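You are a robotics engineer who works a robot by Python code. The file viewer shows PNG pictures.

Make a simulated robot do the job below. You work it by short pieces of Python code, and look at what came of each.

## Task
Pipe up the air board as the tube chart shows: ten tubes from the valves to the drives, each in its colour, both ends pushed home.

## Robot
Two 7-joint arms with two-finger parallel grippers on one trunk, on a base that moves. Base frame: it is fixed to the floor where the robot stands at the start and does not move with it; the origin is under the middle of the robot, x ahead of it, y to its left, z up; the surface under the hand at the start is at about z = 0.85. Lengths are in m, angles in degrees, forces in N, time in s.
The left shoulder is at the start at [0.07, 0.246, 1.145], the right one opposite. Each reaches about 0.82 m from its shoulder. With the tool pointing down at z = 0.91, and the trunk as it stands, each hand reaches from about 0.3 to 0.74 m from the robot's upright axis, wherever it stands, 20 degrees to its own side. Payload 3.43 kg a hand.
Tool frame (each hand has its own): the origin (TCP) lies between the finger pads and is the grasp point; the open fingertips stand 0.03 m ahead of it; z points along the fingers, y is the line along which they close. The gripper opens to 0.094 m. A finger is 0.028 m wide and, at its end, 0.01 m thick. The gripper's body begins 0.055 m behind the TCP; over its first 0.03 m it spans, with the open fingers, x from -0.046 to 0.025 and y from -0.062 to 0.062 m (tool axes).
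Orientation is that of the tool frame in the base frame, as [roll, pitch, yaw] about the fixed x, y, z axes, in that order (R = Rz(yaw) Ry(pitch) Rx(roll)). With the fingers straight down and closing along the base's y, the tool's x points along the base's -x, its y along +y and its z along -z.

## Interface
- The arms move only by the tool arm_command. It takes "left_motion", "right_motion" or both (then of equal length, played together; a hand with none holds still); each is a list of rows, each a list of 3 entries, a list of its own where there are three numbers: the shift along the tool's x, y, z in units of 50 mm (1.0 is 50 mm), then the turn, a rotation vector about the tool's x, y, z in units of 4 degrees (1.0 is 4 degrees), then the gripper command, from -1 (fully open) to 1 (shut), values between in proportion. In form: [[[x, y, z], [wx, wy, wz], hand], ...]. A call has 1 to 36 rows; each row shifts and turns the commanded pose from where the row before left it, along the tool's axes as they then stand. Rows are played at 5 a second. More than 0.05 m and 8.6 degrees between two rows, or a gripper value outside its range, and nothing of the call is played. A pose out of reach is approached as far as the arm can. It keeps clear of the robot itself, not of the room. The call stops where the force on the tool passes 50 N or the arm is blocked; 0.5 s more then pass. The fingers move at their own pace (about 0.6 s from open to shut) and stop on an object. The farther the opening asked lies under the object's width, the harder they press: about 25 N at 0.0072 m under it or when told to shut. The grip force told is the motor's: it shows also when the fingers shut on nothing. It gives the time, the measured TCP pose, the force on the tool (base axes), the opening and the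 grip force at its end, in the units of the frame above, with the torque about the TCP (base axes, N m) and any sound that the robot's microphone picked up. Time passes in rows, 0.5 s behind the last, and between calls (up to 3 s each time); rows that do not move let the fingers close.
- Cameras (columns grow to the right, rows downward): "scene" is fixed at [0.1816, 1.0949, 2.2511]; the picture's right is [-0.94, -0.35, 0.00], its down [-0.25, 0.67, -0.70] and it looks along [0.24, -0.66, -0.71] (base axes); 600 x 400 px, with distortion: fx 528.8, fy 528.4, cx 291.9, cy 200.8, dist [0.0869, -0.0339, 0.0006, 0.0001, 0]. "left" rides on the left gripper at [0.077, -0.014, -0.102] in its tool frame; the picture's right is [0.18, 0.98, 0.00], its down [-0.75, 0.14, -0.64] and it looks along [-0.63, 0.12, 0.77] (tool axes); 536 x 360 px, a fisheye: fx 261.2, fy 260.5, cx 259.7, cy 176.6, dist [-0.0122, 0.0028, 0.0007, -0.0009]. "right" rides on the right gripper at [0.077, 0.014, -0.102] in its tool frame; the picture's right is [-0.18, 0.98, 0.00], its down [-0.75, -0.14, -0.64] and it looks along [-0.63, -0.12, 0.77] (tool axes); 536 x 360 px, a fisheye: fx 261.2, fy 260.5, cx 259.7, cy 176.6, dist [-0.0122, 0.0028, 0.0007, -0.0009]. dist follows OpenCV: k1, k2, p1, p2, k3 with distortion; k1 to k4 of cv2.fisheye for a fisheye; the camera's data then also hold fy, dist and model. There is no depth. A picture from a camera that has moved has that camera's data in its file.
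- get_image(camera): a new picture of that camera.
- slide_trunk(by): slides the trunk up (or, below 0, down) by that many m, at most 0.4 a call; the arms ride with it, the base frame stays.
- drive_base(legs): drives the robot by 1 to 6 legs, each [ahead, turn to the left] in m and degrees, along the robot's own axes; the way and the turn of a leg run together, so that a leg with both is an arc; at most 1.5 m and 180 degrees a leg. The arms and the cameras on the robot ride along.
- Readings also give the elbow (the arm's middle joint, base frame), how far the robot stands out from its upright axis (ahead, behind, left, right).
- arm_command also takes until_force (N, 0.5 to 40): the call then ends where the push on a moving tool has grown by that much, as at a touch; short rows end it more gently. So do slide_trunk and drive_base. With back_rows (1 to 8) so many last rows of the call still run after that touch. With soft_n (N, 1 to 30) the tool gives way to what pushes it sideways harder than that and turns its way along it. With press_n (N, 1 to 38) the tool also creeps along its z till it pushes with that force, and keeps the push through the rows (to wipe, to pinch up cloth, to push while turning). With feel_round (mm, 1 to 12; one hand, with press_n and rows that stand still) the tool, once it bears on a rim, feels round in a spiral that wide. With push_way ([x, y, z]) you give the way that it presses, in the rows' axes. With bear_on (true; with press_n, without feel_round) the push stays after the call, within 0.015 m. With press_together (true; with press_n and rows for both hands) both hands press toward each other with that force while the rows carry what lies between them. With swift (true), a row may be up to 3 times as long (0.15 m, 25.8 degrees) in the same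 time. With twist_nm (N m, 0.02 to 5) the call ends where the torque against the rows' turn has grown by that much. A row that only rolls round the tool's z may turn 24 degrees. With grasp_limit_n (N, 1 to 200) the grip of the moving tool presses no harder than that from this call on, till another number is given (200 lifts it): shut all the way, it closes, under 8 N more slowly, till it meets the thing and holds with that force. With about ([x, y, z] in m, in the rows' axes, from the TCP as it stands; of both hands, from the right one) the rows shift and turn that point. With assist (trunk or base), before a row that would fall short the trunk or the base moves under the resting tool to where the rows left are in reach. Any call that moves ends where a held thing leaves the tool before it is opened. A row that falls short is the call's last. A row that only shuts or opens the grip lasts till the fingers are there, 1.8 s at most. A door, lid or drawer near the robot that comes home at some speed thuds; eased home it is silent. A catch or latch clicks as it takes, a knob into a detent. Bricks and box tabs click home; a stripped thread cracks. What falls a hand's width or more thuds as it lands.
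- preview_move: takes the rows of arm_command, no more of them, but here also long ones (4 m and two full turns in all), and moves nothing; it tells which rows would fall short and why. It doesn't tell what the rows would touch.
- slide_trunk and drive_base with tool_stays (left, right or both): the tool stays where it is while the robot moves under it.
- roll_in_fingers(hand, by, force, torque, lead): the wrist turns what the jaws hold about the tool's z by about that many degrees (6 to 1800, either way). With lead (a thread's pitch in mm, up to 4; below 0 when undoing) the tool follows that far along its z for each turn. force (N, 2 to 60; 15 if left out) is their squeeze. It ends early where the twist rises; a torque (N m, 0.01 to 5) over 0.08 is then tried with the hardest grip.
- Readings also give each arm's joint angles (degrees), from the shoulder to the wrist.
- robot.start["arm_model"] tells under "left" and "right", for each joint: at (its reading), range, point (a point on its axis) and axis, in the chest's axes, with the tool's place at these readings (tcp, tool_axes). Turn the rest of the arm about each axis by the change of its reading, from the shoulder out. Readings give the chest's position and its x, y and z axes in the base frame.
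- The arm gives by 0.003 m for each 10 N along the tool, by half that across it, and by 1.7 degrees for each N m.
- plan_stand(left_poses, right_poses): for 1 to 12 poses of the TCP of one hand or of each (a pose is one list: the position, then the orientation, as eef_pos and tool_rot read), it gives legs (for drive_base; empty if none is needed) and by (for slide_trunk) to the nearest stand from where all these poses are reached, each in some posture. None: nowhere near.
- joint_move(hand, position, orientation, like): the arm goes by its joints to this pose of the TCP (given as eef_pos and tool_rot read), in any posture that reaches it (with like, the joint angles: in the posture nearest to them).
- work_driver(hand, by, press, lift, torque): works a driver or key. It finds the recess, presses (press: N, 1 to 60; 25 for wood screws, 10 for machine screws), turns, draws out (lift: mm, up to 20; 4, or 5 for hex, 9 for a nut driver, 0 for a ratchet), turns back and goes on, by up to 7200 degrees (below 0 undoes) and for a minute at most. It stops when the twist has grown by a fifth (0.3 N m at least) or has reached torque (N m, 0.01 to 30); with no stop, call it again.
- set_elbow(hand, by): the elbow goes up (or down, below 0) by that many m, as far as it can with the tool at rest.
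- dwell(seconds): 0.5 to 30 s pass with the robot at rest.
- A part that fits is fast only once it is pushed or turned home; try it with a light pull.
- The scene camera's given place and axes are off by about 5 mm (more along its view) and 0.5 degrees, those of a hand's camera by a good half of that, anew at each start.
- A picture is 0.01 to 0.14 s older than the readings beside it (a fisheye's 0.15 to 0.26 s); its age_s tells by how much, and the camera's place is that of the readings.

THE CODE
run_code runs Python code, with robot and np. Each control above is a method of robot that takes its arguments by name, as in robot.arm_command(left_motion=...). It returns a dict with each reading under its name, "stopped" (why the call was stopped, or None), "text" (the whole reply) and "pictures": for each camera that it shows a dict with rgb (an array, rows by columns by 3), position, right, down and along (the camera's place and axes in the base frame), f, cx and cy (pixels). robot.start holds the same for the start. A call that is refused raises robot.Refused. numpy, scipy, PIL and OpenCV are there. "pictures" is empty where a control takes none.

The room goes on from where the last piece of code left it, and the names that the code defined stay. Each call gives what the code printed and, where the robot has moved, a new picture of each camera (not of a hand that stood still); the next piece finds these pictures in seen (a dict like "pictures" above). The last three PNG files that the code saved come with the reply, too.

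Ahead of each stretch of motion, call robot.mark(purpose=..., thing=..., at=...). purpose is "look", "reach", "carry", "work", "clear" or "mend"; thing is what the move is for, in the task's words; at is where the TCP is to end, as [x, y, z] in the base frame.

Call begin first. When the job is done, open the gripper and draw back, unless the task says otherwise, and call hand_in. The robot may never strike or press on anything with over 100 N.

Request:
begin()

```text
The code runs in /workdir/runs/start0.
clock: 0.0
left_eef_pos: [0.3511, 0.0763, 1.09]
left_tool_rot: [179.9, -0.1, -180.0]
left_force: [0.1, 0.3, -0.3]
left_wrist_torque: [-0.02, -0.03, -0.01]
left_gripper_width: 0.0942
left_finger_force: 0.0
left_joint angles: [125.0, 38.5, 81.2, 122.5, 86.7, 105.5, -132.2]
left_elbow: [0.2732, 0.4018, 1.2801]
right_eef_pos: [0.5183, -0.3203, 1.2]
right_tool_rot: [-180.0, 0.0, -180.0]
right_force: [-0.9, 0.0, 0.0]
right_wrist_torque: [0.02, 0.01, -0.01]
right_gripper_width: 0.094
right_finger_force: 0.1
right_joint angles: [159.6, 28.3, 19.5, 80.4, 113.9, 106.3, 158.4]
right_elbow: [0.1884, -0.3753, 1.3794]
trunk travel left (down, up): [-0.725, 0.115]
robot x, y, heading: [0.0041, -0.0003, 0.2]
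stands out: [0.571, 0.272, 0.469, 0.447]
chest position: [-0.0003, -0.0003, 1.1439]
chest axes: [[1.0, 0.0, -0.0001], [0.0, 1.0, 0.0001], [0.0001, -0.0001, 1.0]]
at 0 s; pictures: scene, right, left
```

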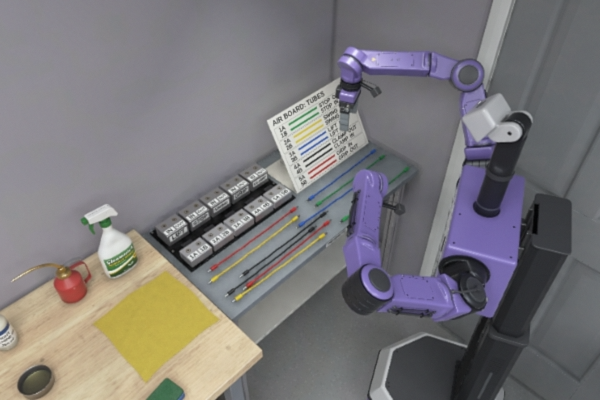

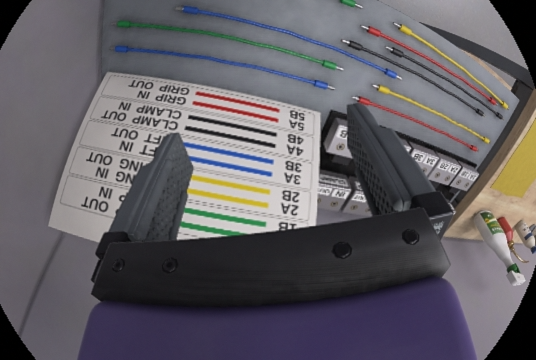

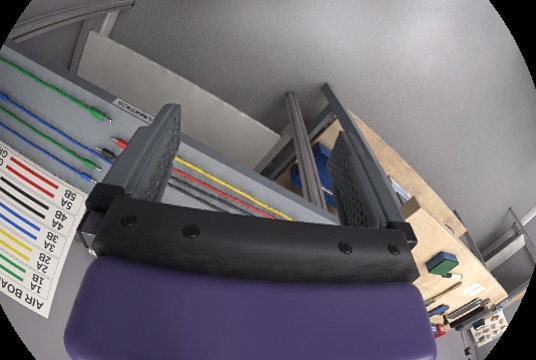

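```python
import cv2, json
from PIL import Image
print(robot.start.keys())
for k,v in robot.start['pictures'].items():
    print(k,{a:b for a,b in v.items() if a!='rgb'})
print(robot.start['arm_model'])
def save(img,name,box=None,s=3):
    if box is not None:
        x0,y0,x1,y1=box
        img=img[y0:y1,x0:x1]
    im=cv2.resize(img,None,fx=s,fy=s,interpolation=cv2.INTER_CUBIC)
    Image.fromarray(im).save(name)
P=robot.start['pictures']
save(P['scene']['rgb'],'a.png',(140,70,430,320),5)
save(P['right']['rgb'][::-1,::-1].copy(),'b.png',None,3)
save(P['left']['rgb'][::-1,::-1].copy(),'c.png',None,3)
```

```text
dict_keys(['stopped', 'text', 'clock', 'left_eef_pos', 'left_tool_rot', 'left_force', 'left_wrist_torque', 'left_gripper_width', 'left_finger_force', 'left_joint angles', 'left_elbow', 'right_eef_pos', 'right_tool_rot', 'right_force', 'right_wrist_torque', 'right_gripper_width', 'right_finger_force', 'right_joint angles', 'right_elbow', 'trunk travel left (down, up)', 'robot x, y, heading', 'stands out', 'chest position', 'chest axes', 'pictures', 'arm_model'])
scene {'position': array([0.1816, 1.0949, 2.2511]), 'right': array([-0.9369, -0.3497,  0.    ]), 'down': array([-0.2498,  0.6692, -0.6998]), 'along': array([ 0.2447, -0.6556, -0.7143]), 'f': 528.8, 'cx': 291.9, 'cy': 200.8, 'fy': 528.4, 'dist': array([ 0.0869, -0.0339,  0.0006,  0.0001,  0.    ]), 'model': 'radial', 'age_s': 0.101}
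right {'position': array([ 0.4396, -0.3058,  1.3013]), 'right': array([1.838e-01, 9.829e-01, 5.000e-04]), 'down': array([ 0.7542, -0.1413,  0.6412]), 'along': array([ 0.6304, -0.1174, -0.7674]), 'f': 261.2, 'cx': 259.7, 'cy': 176.6, 'fy': 260.5, 'dist': array([-0.0122,  0.0028,  0.0007, -0.0009]), 'model': 'fisheye', 'age_s': 0.239}
left {'position': array([0.2736, 0.0626, 1.1919]), 'right': array([-1.842e-01,  9.829e-01,  5.000e-04]), 'down': array([0.7537, 0.1409, 0.642 ]), 'along': array([ 0.6309,  0.1186, -0.7667]), 'f': 261.2, 'cx': 259.7, 'cy': 176.6, 'fy': 260.5, 'dist': array([-0.0122,  0.0028,  0.0007, -0.0009]), 'model': 'fisheye', 'age_s': 0.19}
{'left': {'at': [124.97, 38.45, 81.22, 122.48, 86.73, 105.52, -132.21], 'range': [[-66.0, 170.0], [-23.0, 147.0], [-147.0, 147.0], [2.0, 144.0], [-164.0, 164.0], [-164.0, 164.0], [-172.0, 172.0]], 'point': [[0.0698, 0.1771, 0.0001], [0.0698, 0.2463, 0.0001], [0.1256, 0.3004, 0.0391], [0.2732, 0.4035, 0.1368], [0.3151, 0.3011, 0.1464], [0.3502, 0.0766, 0.1351], [0.3502, 0.0766, 0.0801]], 'axis': [[0.0, -1.0, 0.0001], [-0.5733, 0.0, 0.8194], [-0.6416, -0.6219, -0.4489], [0.4887, 0.1195, -0.8642], [-0.1541, 0.9868, 0.0493], [0.6412, 0.582, 0.5002], [-0.0002, 0.0001, 1.0]], 'slides': [False, False, False, False, False, False, False], 'tcp': [0.3502, 0.0766, -0.0549], 'tool_axes': [[-1.0, -0.0002, -0.0002], [-0.0002, 1.0, -0.0001], [0.0002, -0.0001, -1.0]]}, 'right': {'at': [159.61, 28.35, 19.47, 80.4, 113.87, 106.27, 158.43], 'range': [[-66.0, 170.0], [-23.0, 147.0], [-147.0, 147.0], [2.0, 144.0], [-164.0, 164.0], [-164.0, 164.0], [-172.0, 172.0]], 'point': [[0.0698, -0.177, 0.0001], [0.0698, -0.2462, 0.0001], [0.0965, -0.2875, 0.0718], [0.1864, -0.375, 0.2336], [0.2953, -0.3678, 0.2544], [0.5175, -0.32, 0.2453], [0.5175,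 -0.32, 0.1903]], 'axis': [[0.0, -1.0, 0.0001], [0.9374, 0.0, -0.3483], [0.3065, -0.4748, 0.825], [-0.1566, 0.8298, 0.5357], [0.9769, 0.2101, -0.0399], [0.3184, 0.8053, -0.5001], [0.0003, -0.0001, -1.0]], 'slides': [False, False, False, False, False, False, False], 'tcp': [0.5175, -0.3201, 0.0553], 'tool_axes': [[-1.0, -0.0002, -0.0003], [-0.0002, 1.0, -0.0001], [0.0003, -0.0001, -1.0]]}}
at 0 s; pictures: a.png, b.png, c.png
```

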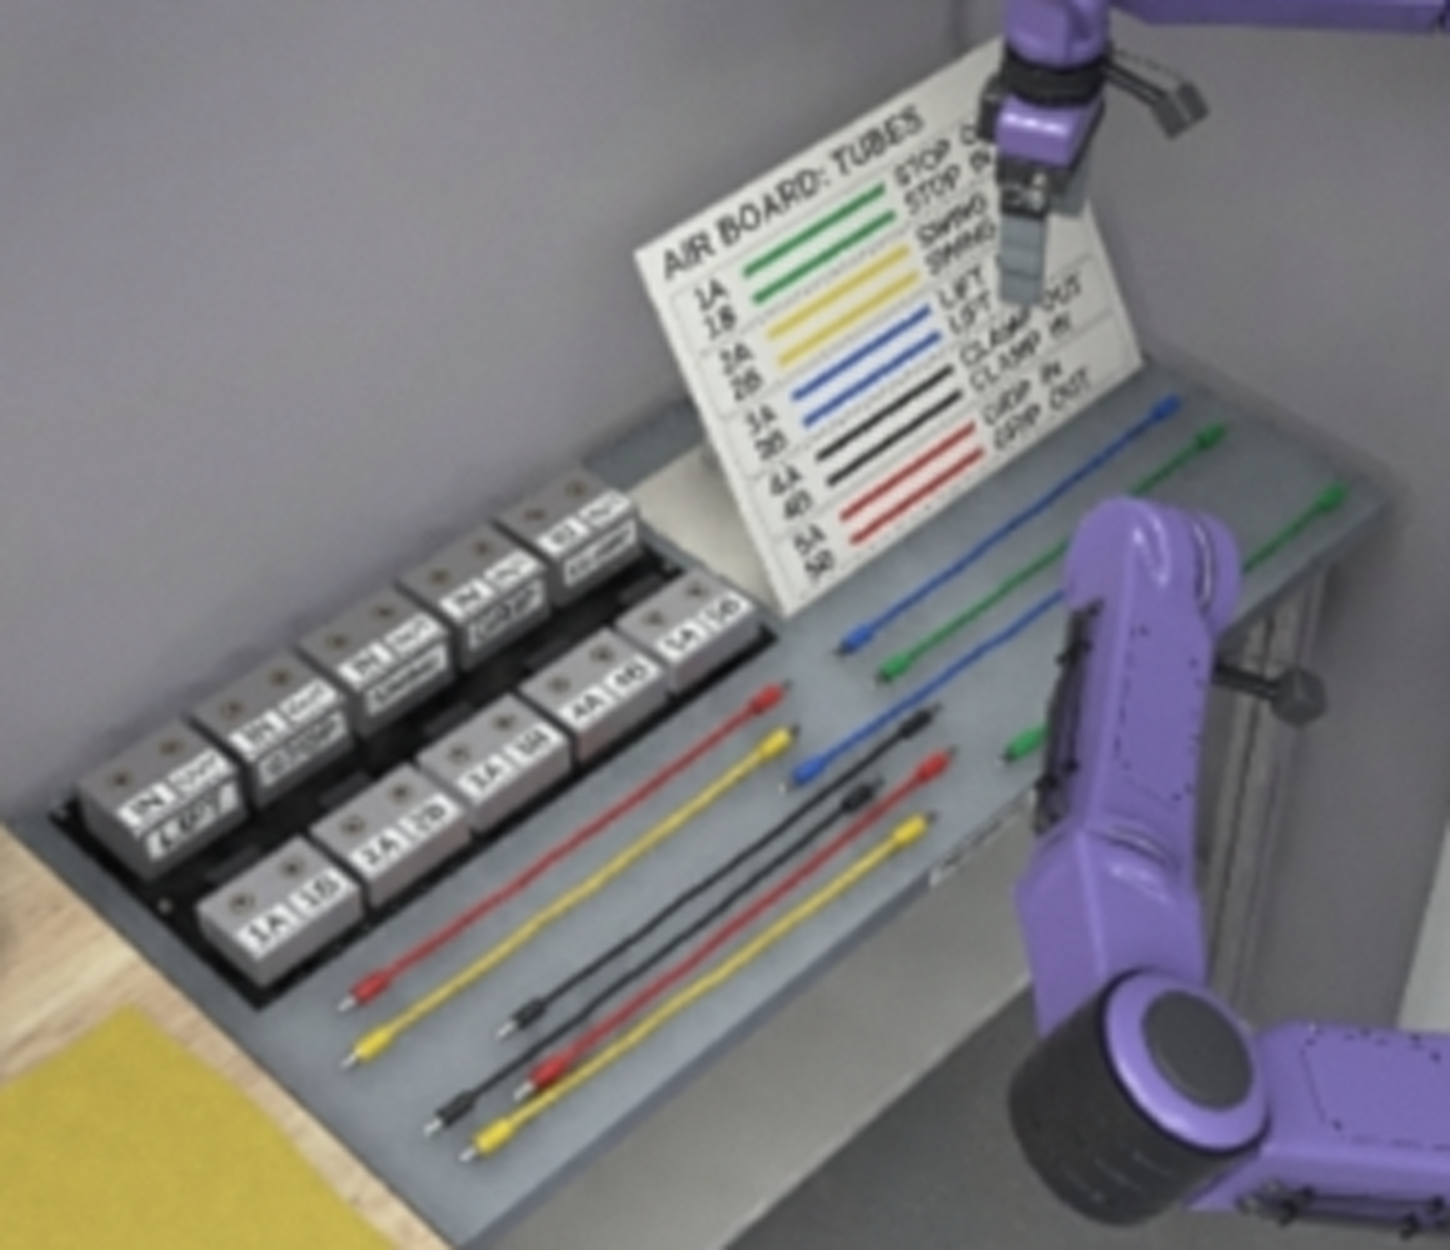

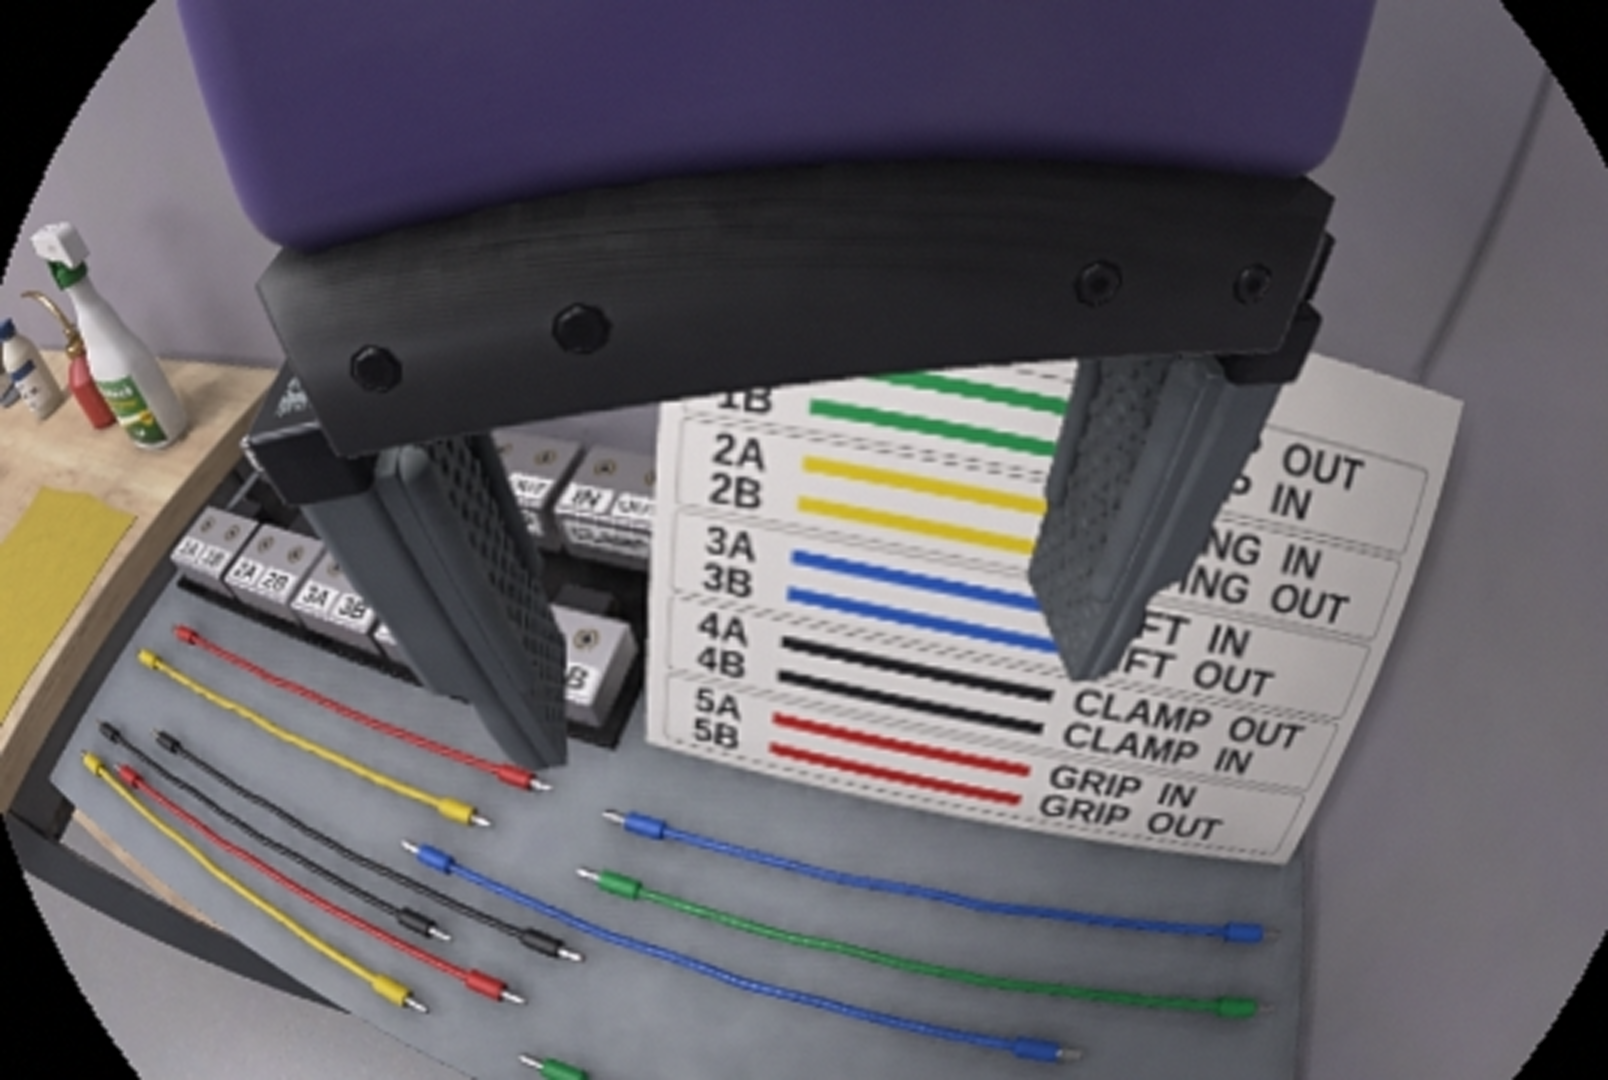

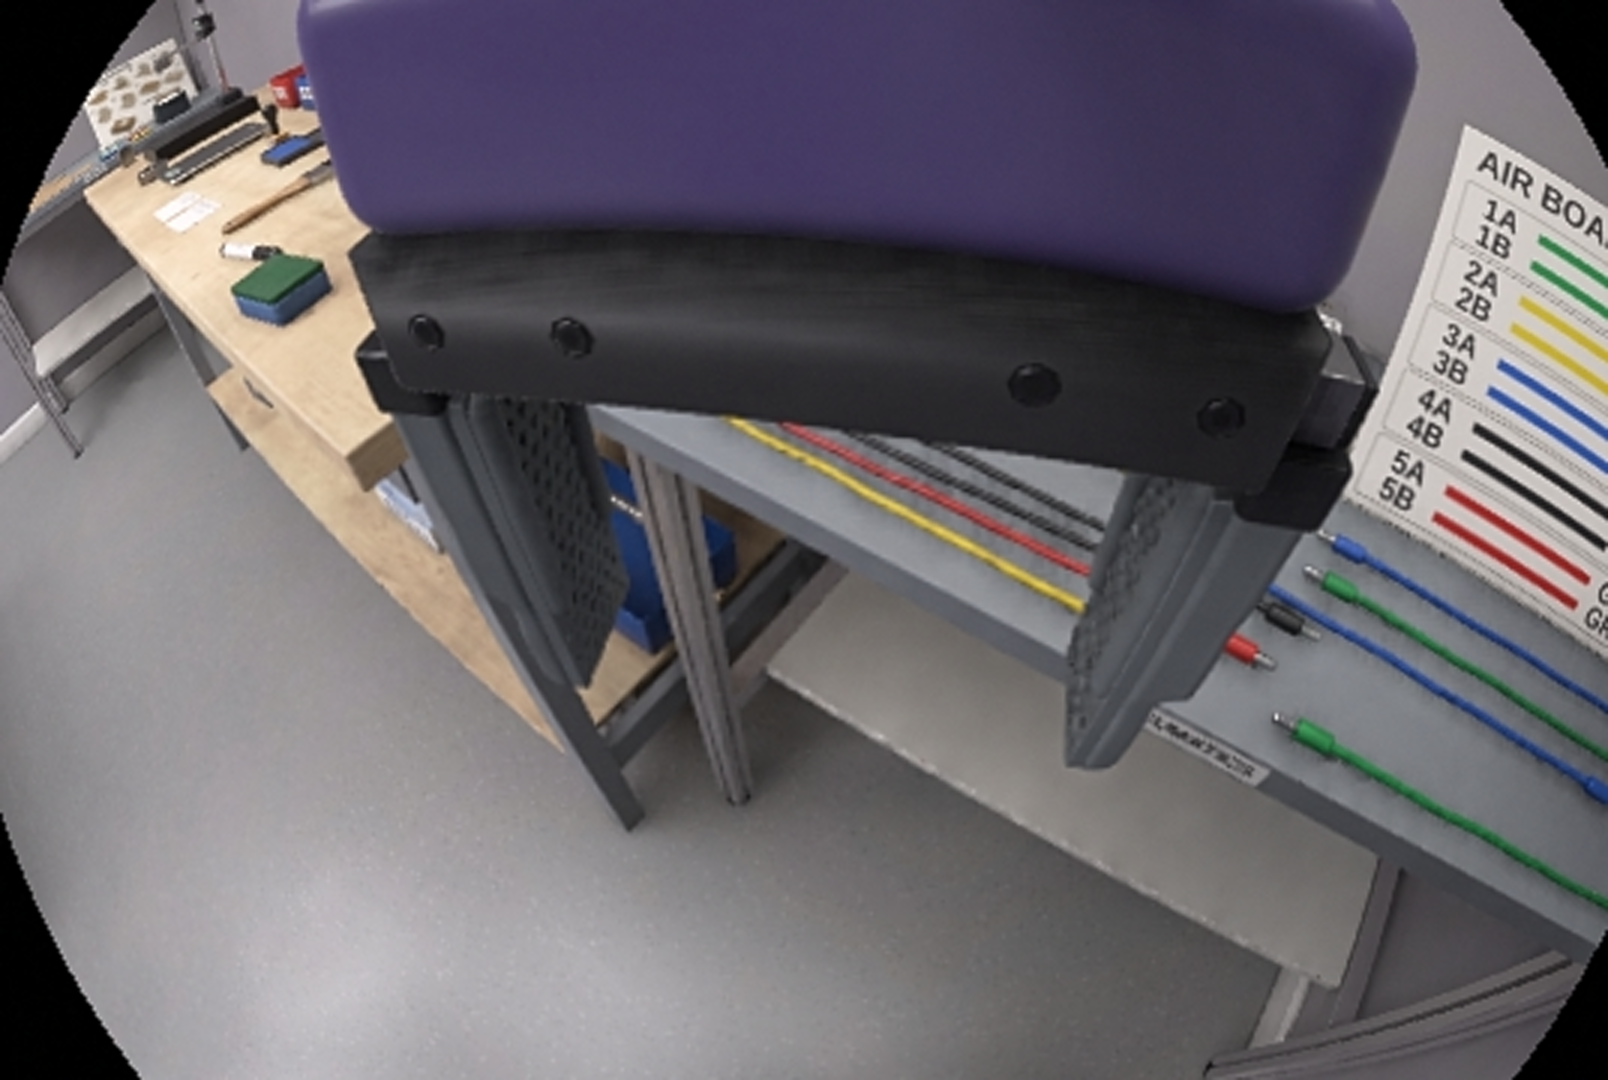

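```python
from scipy.spatial.transform import Rotation as Rot
def camR(c): 
    R=np.array([c['right'],c['down'],c['along']],float)
    U,_,Vt=np.linalg.svd(R); return U@Vt   # rows: cam axes in base
def K(c): return np.array([[c['f'],0,c['cx']],[0,c['fy'],c['cy']],[0,0,1.]])
def proj(c,X):
    X=np.atleast_2d(np.array(X,float))
    Xc=(X-c['position'])@camR(c).T
    if c['model']=='fisheye':
        r=np.hypot(Xc[:,0],Xc[:,1])+1e-12; th=np.arctan2(r,Xc[:,2]); k=c['dist']
        td=th*(1+k[0]*th**2+k[1]*th**4+k[2]*th**6+k[3]*th**8)
        return np.c_[c['f']*td*Xc[:,0]/r+c['cx'],c['fy']*td*Xc[:,1]/r+c['cy']]
    p,_=cv2.projectPoints(Xc.reshape(-1,1,3),np.zeros(3),np.zeros(3),K(c),np.array(c['dist'],float))
    return p.reshape(-1,2)
def ray(c,uv):
    uv=np.atleast_2d(np.array(uv,float))
    if c['model']=='fisheye':
        x=(uv[:,0]-c['cx'])/c['f']; y=(uv[:,1]-c['cy'])/c['fy']; td=np.hypot(x,y)+1e-12; th=td.copy(); k=c['dist']
        for _ in range(10):
            th=td/(1+k[0]*th**2+k[1]*th**4+k[2]*th**6+k[3]*th**8)
        d=np.c_[np.sin(th)*x/td,np.sin(th)*y/td,np.cos(th)]
    else:
        p=cv2.undistortPoints(uv.reshape(-1,1,2),K(c),np.array(c['dist'],float)).reshape(-1,2)
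        d=np.c_[p,np.ones(len(p))]; d/=np.linalg.norm(d,axis=1)[:,None]
    return d@camR(c)
def onz(c,uv,z):
    d=ray(c,uv); t=(z-c['position'][2])/d[:,2]
    return c['position']+d*t[:,None]
def tri(obs):
    A=np.zeros((3,3));b=np.zeros(3)
    for c,uv in obs:
        d=ray(c,uv)[0]; M=np.eye(3)-np.outer(d,d); A+=M; b+=M@c['position']
    X=np.linalg.solve(A,b)
    return X,[np.round(proj(c,X)[0]-np.array(uv),2) for c,uv in obs]
def avg(cam,n=8):
    ims=[]
    for i in range(n):
        r=robot.get_image(camera=cam)
        c=r['pictures'][cam]; ims.append(c['rgb'].astype(np.float32))
    c=dict(c); c['rgb']=np.clip(np.mean(ims,0),0,255).round().astype(np.uint8)
    return c
S0=avg('scene',12); R0=avg('right',8); L0=avg('left',8)
def ortho(c,z,x0,x1,y0,y1,res=0.0005,grid=0.05):
    # top view: up=+x, left=+y
    xs=np.arange(x1,x0,-res); ys=np.arange(y1,y0,-res)
    Y,X=np.meshgrid(ys,xs)
    uv=proj(c,np.c_[X.ravel(),Y.ravel(),np.full(X.size,z)]).astype(np.float32)
    im=cv2.remap(c['rgb'],uv[:,0].reshape(X.shape),uv[:,1].reshape(X.shape),cv2.INTER_CUBIC)
    if grid:
        for gx in np.arange(np.ceil(x0/grid)*grid,x1,grid):
            r=int(round((x1-gx)/res)); cv2.line(im,(0,r),(12,r),(255,0,255),1); cv2.putText(im,'%.2f'%gx,(14,r+4),0,0.4,(255,0,255),1)
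            for gy in np.arange(np.ceil(y0/grid)*grid,y1,grid):
                q=int(round((y1-gy)/res)); cv2.drawMarker(im,(q,r),(255,0,255),cv2.MARKER_CROSS,5,1)
        for gy in np.arange(np.ceil(y0/grid)*grid,y1,grid):
            q=int(round((y1-gy)/res)); cv2.line(im,(q,0),(q,12),(255,0,255),1); cv2.putText(im,'%.2f'%gy,(q-14,24),0,0.4,(255,0,255),1)
    return im
Image.fromarray(ortho(S0,0.855,0.25,0.95,-0.65,0.55,0.0007)).save('a.png')
Image.fromarray(ortho(R0,0.855,0.25,0.95,-0.65,0.55,0.0007)).save('b.png')
save(S0['rgb'],'c.png',(145,155,305,280),10)
print(robot.get_image(camera='scene')['text'])
```

```text
taken
at 0 s; pictures: a.png, b.png, c.png
```

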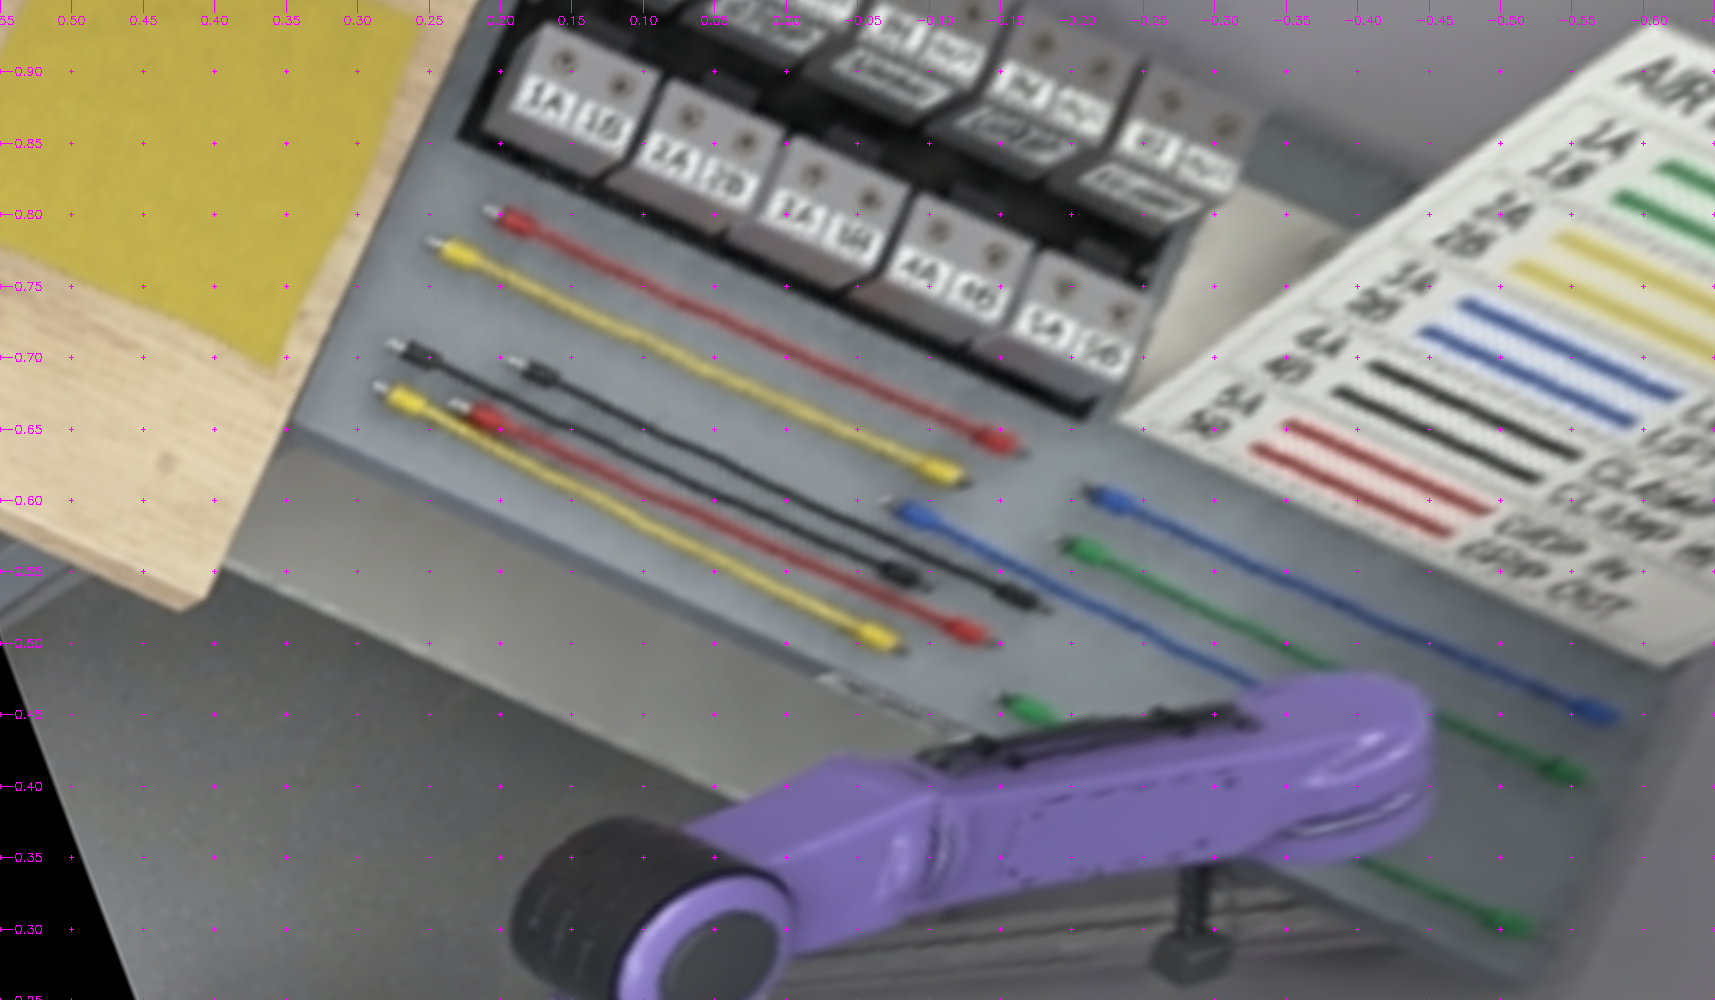

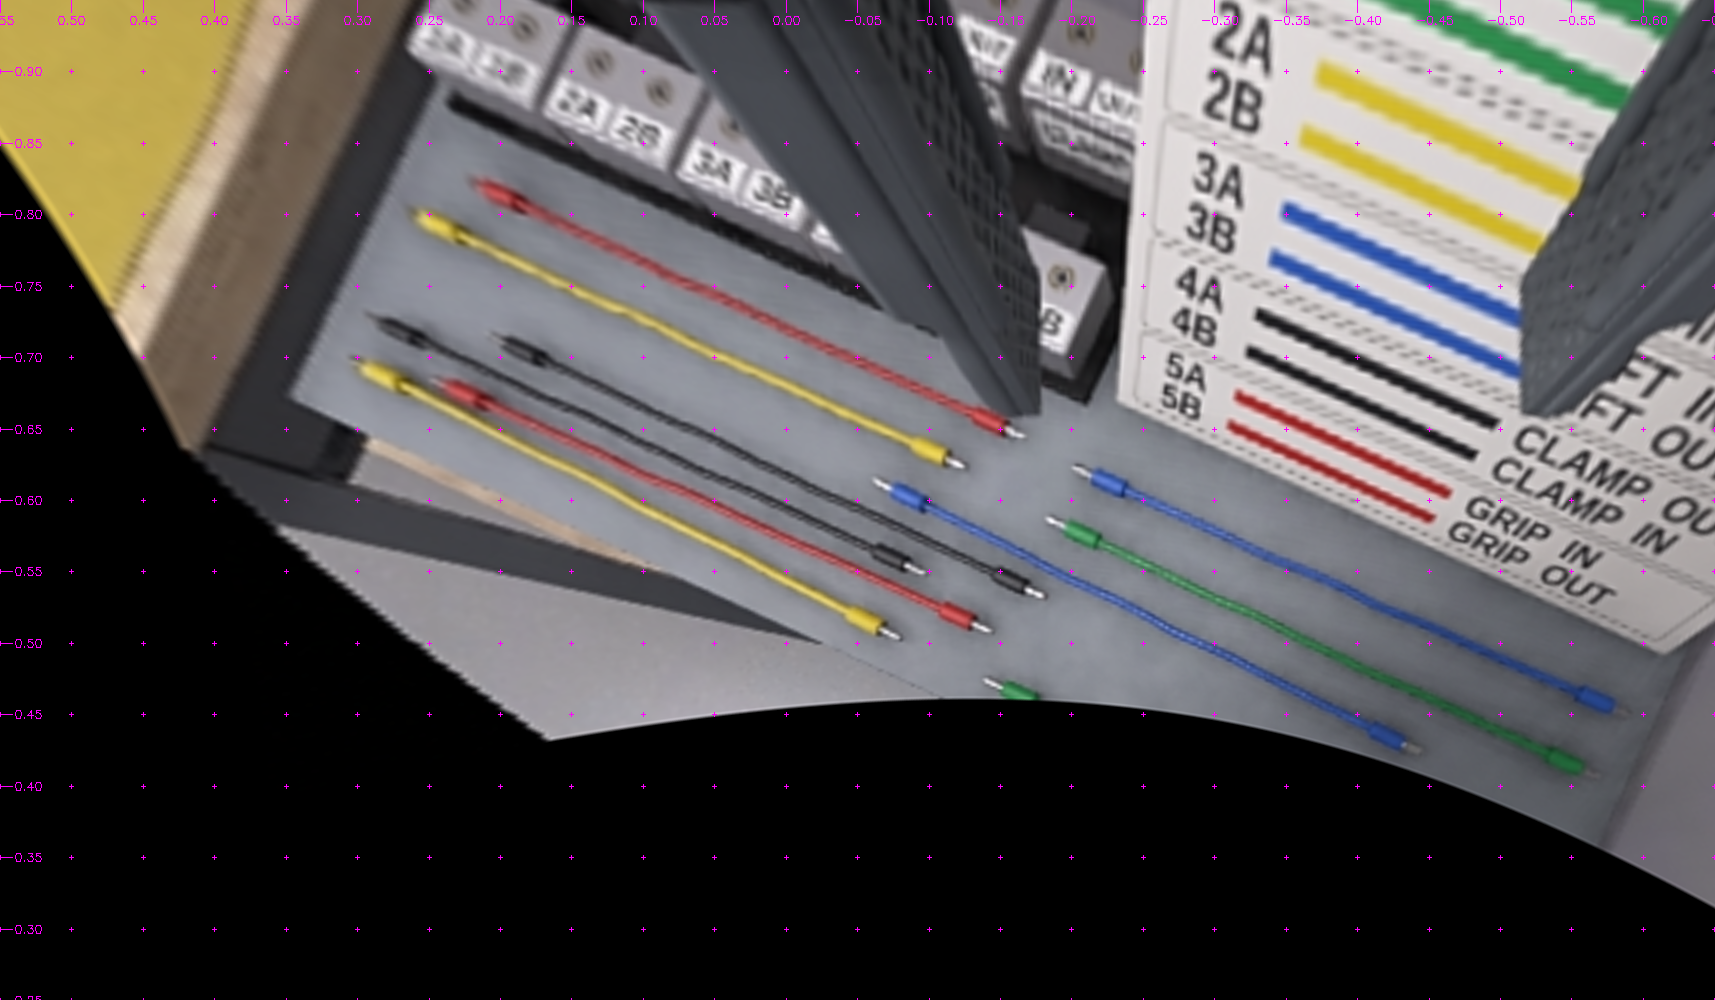

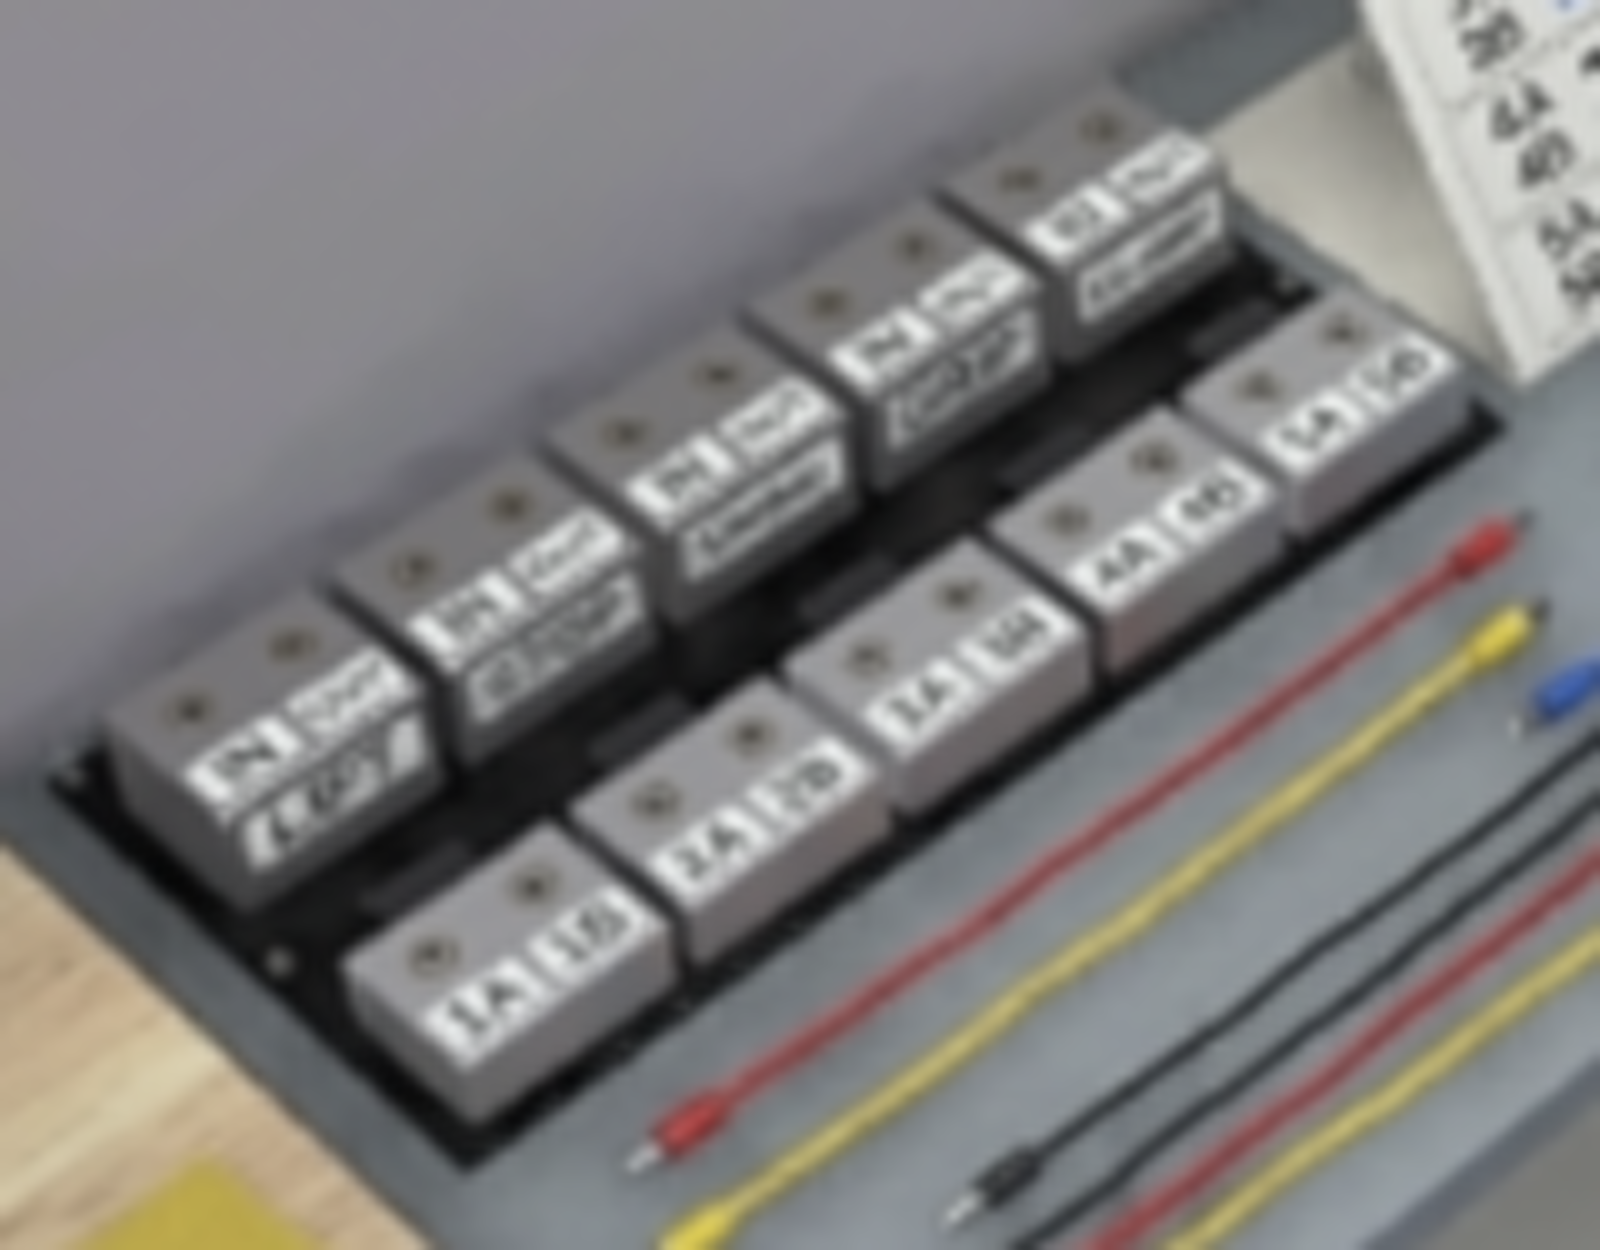

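```python
def Rof(rpy): return Rot.from_euler('xyz',rpy,degrees=True).as_matrix()
def planeview(c,O,ex,ey,xr,yr,res,grid=0.01):
    # image cols along ex, rows along -ey
    xs=np.arange(xr[0],xr[1],res); ys=np.arange(yr[1],yr[0],-res)
    X,Y=np.meshgrid(xs,ys)
    Pw=O+X.reshape(-1,1)*ex+Y.reshape(-1,1)*ey
    uv=proj(c,Pw).astype(np.float32)
    im=cv2.remap(c['rgb'],uv[:,0].reshape(X.shape),uv[:,1].reshape(X.shape),cv2.INTER_CUBIC)
    if grid:
        for gx in np.arange(np.ceil(xr[0]/grid-1e-9)*grid,xr[1],grid):
            q=int(round((gx-xr[0])/res)); cv2.putText(im,'%g'%round(gx*1000),(q-10,12),0,0.4,(255,0,255),1)
            for gy in np.arange(np.ceil(yr[0]/grid-1e-9)*grid,yr[1],grid):
                r=int(round((yr[1]-gy)/res)); cv2.drawMarker(im,(q,r),(255,0,255),cv2.MARKER_CROSS,5,1)
        for gy in np.arange(np.ceil(yr[0]/grid-1e-9)*grid,yr[1],grid):
            r=int(round((yr[1]-gy)/res)); cv2.putText(im,'%g'%round(gy*1000),(2,r+4),0,0.4,(255,0,255),1)
    return im
st=robot.start
ims=[]
for h,c in (('left',L0),('right',R0)):
    p=np.array(st[h+'_eef_pos']);R=Rof(st[h+'_tool_rot'])
    row=[]
    for sg in (1,-1):
        im=planeview(c,p+R[:,1]*sg*0.047,R[:,2],R[:,0],(-0.06,0.05),(-0.035,0.035),0.00015)
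        row.append(np.clip(im.astype(float)*1.6,0,255).astype(np.uint8))
    ims.append(np.hstack(row))
Image.fromarray(np.vstack(ims)).save('a.png')
def crop(c,box,s,name=None,step=10):
    x0,y0,x1,y1=box
    im=cv2.resize(c['rgb'][y0:y1,x0:x1],None,fx=s,fy=s,interpolation=cv2.INTER_CUBIC)
    if step:
      for x in range((x0//step+1)*step,x1,step):
        q=int((x-x0+0.5)*s); cv2.line(im,(q,0),(q,6),(255,0,255),1); cv2.putText(im,str(x),(q-12,18),0,0.4,(255,0,255),1)
      for y in range((y0//step+1)*step,y1,step):
        r=int((y-y0+0.5)*s); cv2.line(im,(0,r),(6,r),(255,0,255),1); cv2.putText(im,str(y),(8,r+4),0,0.4,(255,0,255),1)
    if name: Image.fromarray(im).save(name)
    return im
crop(R0,(300,0,536,290),5,'b.png')
crop(S0,(0,0,600,400),3,'c.png',20);
```

```text
at 0 s; pictures: a.png, b.png, c.png
```

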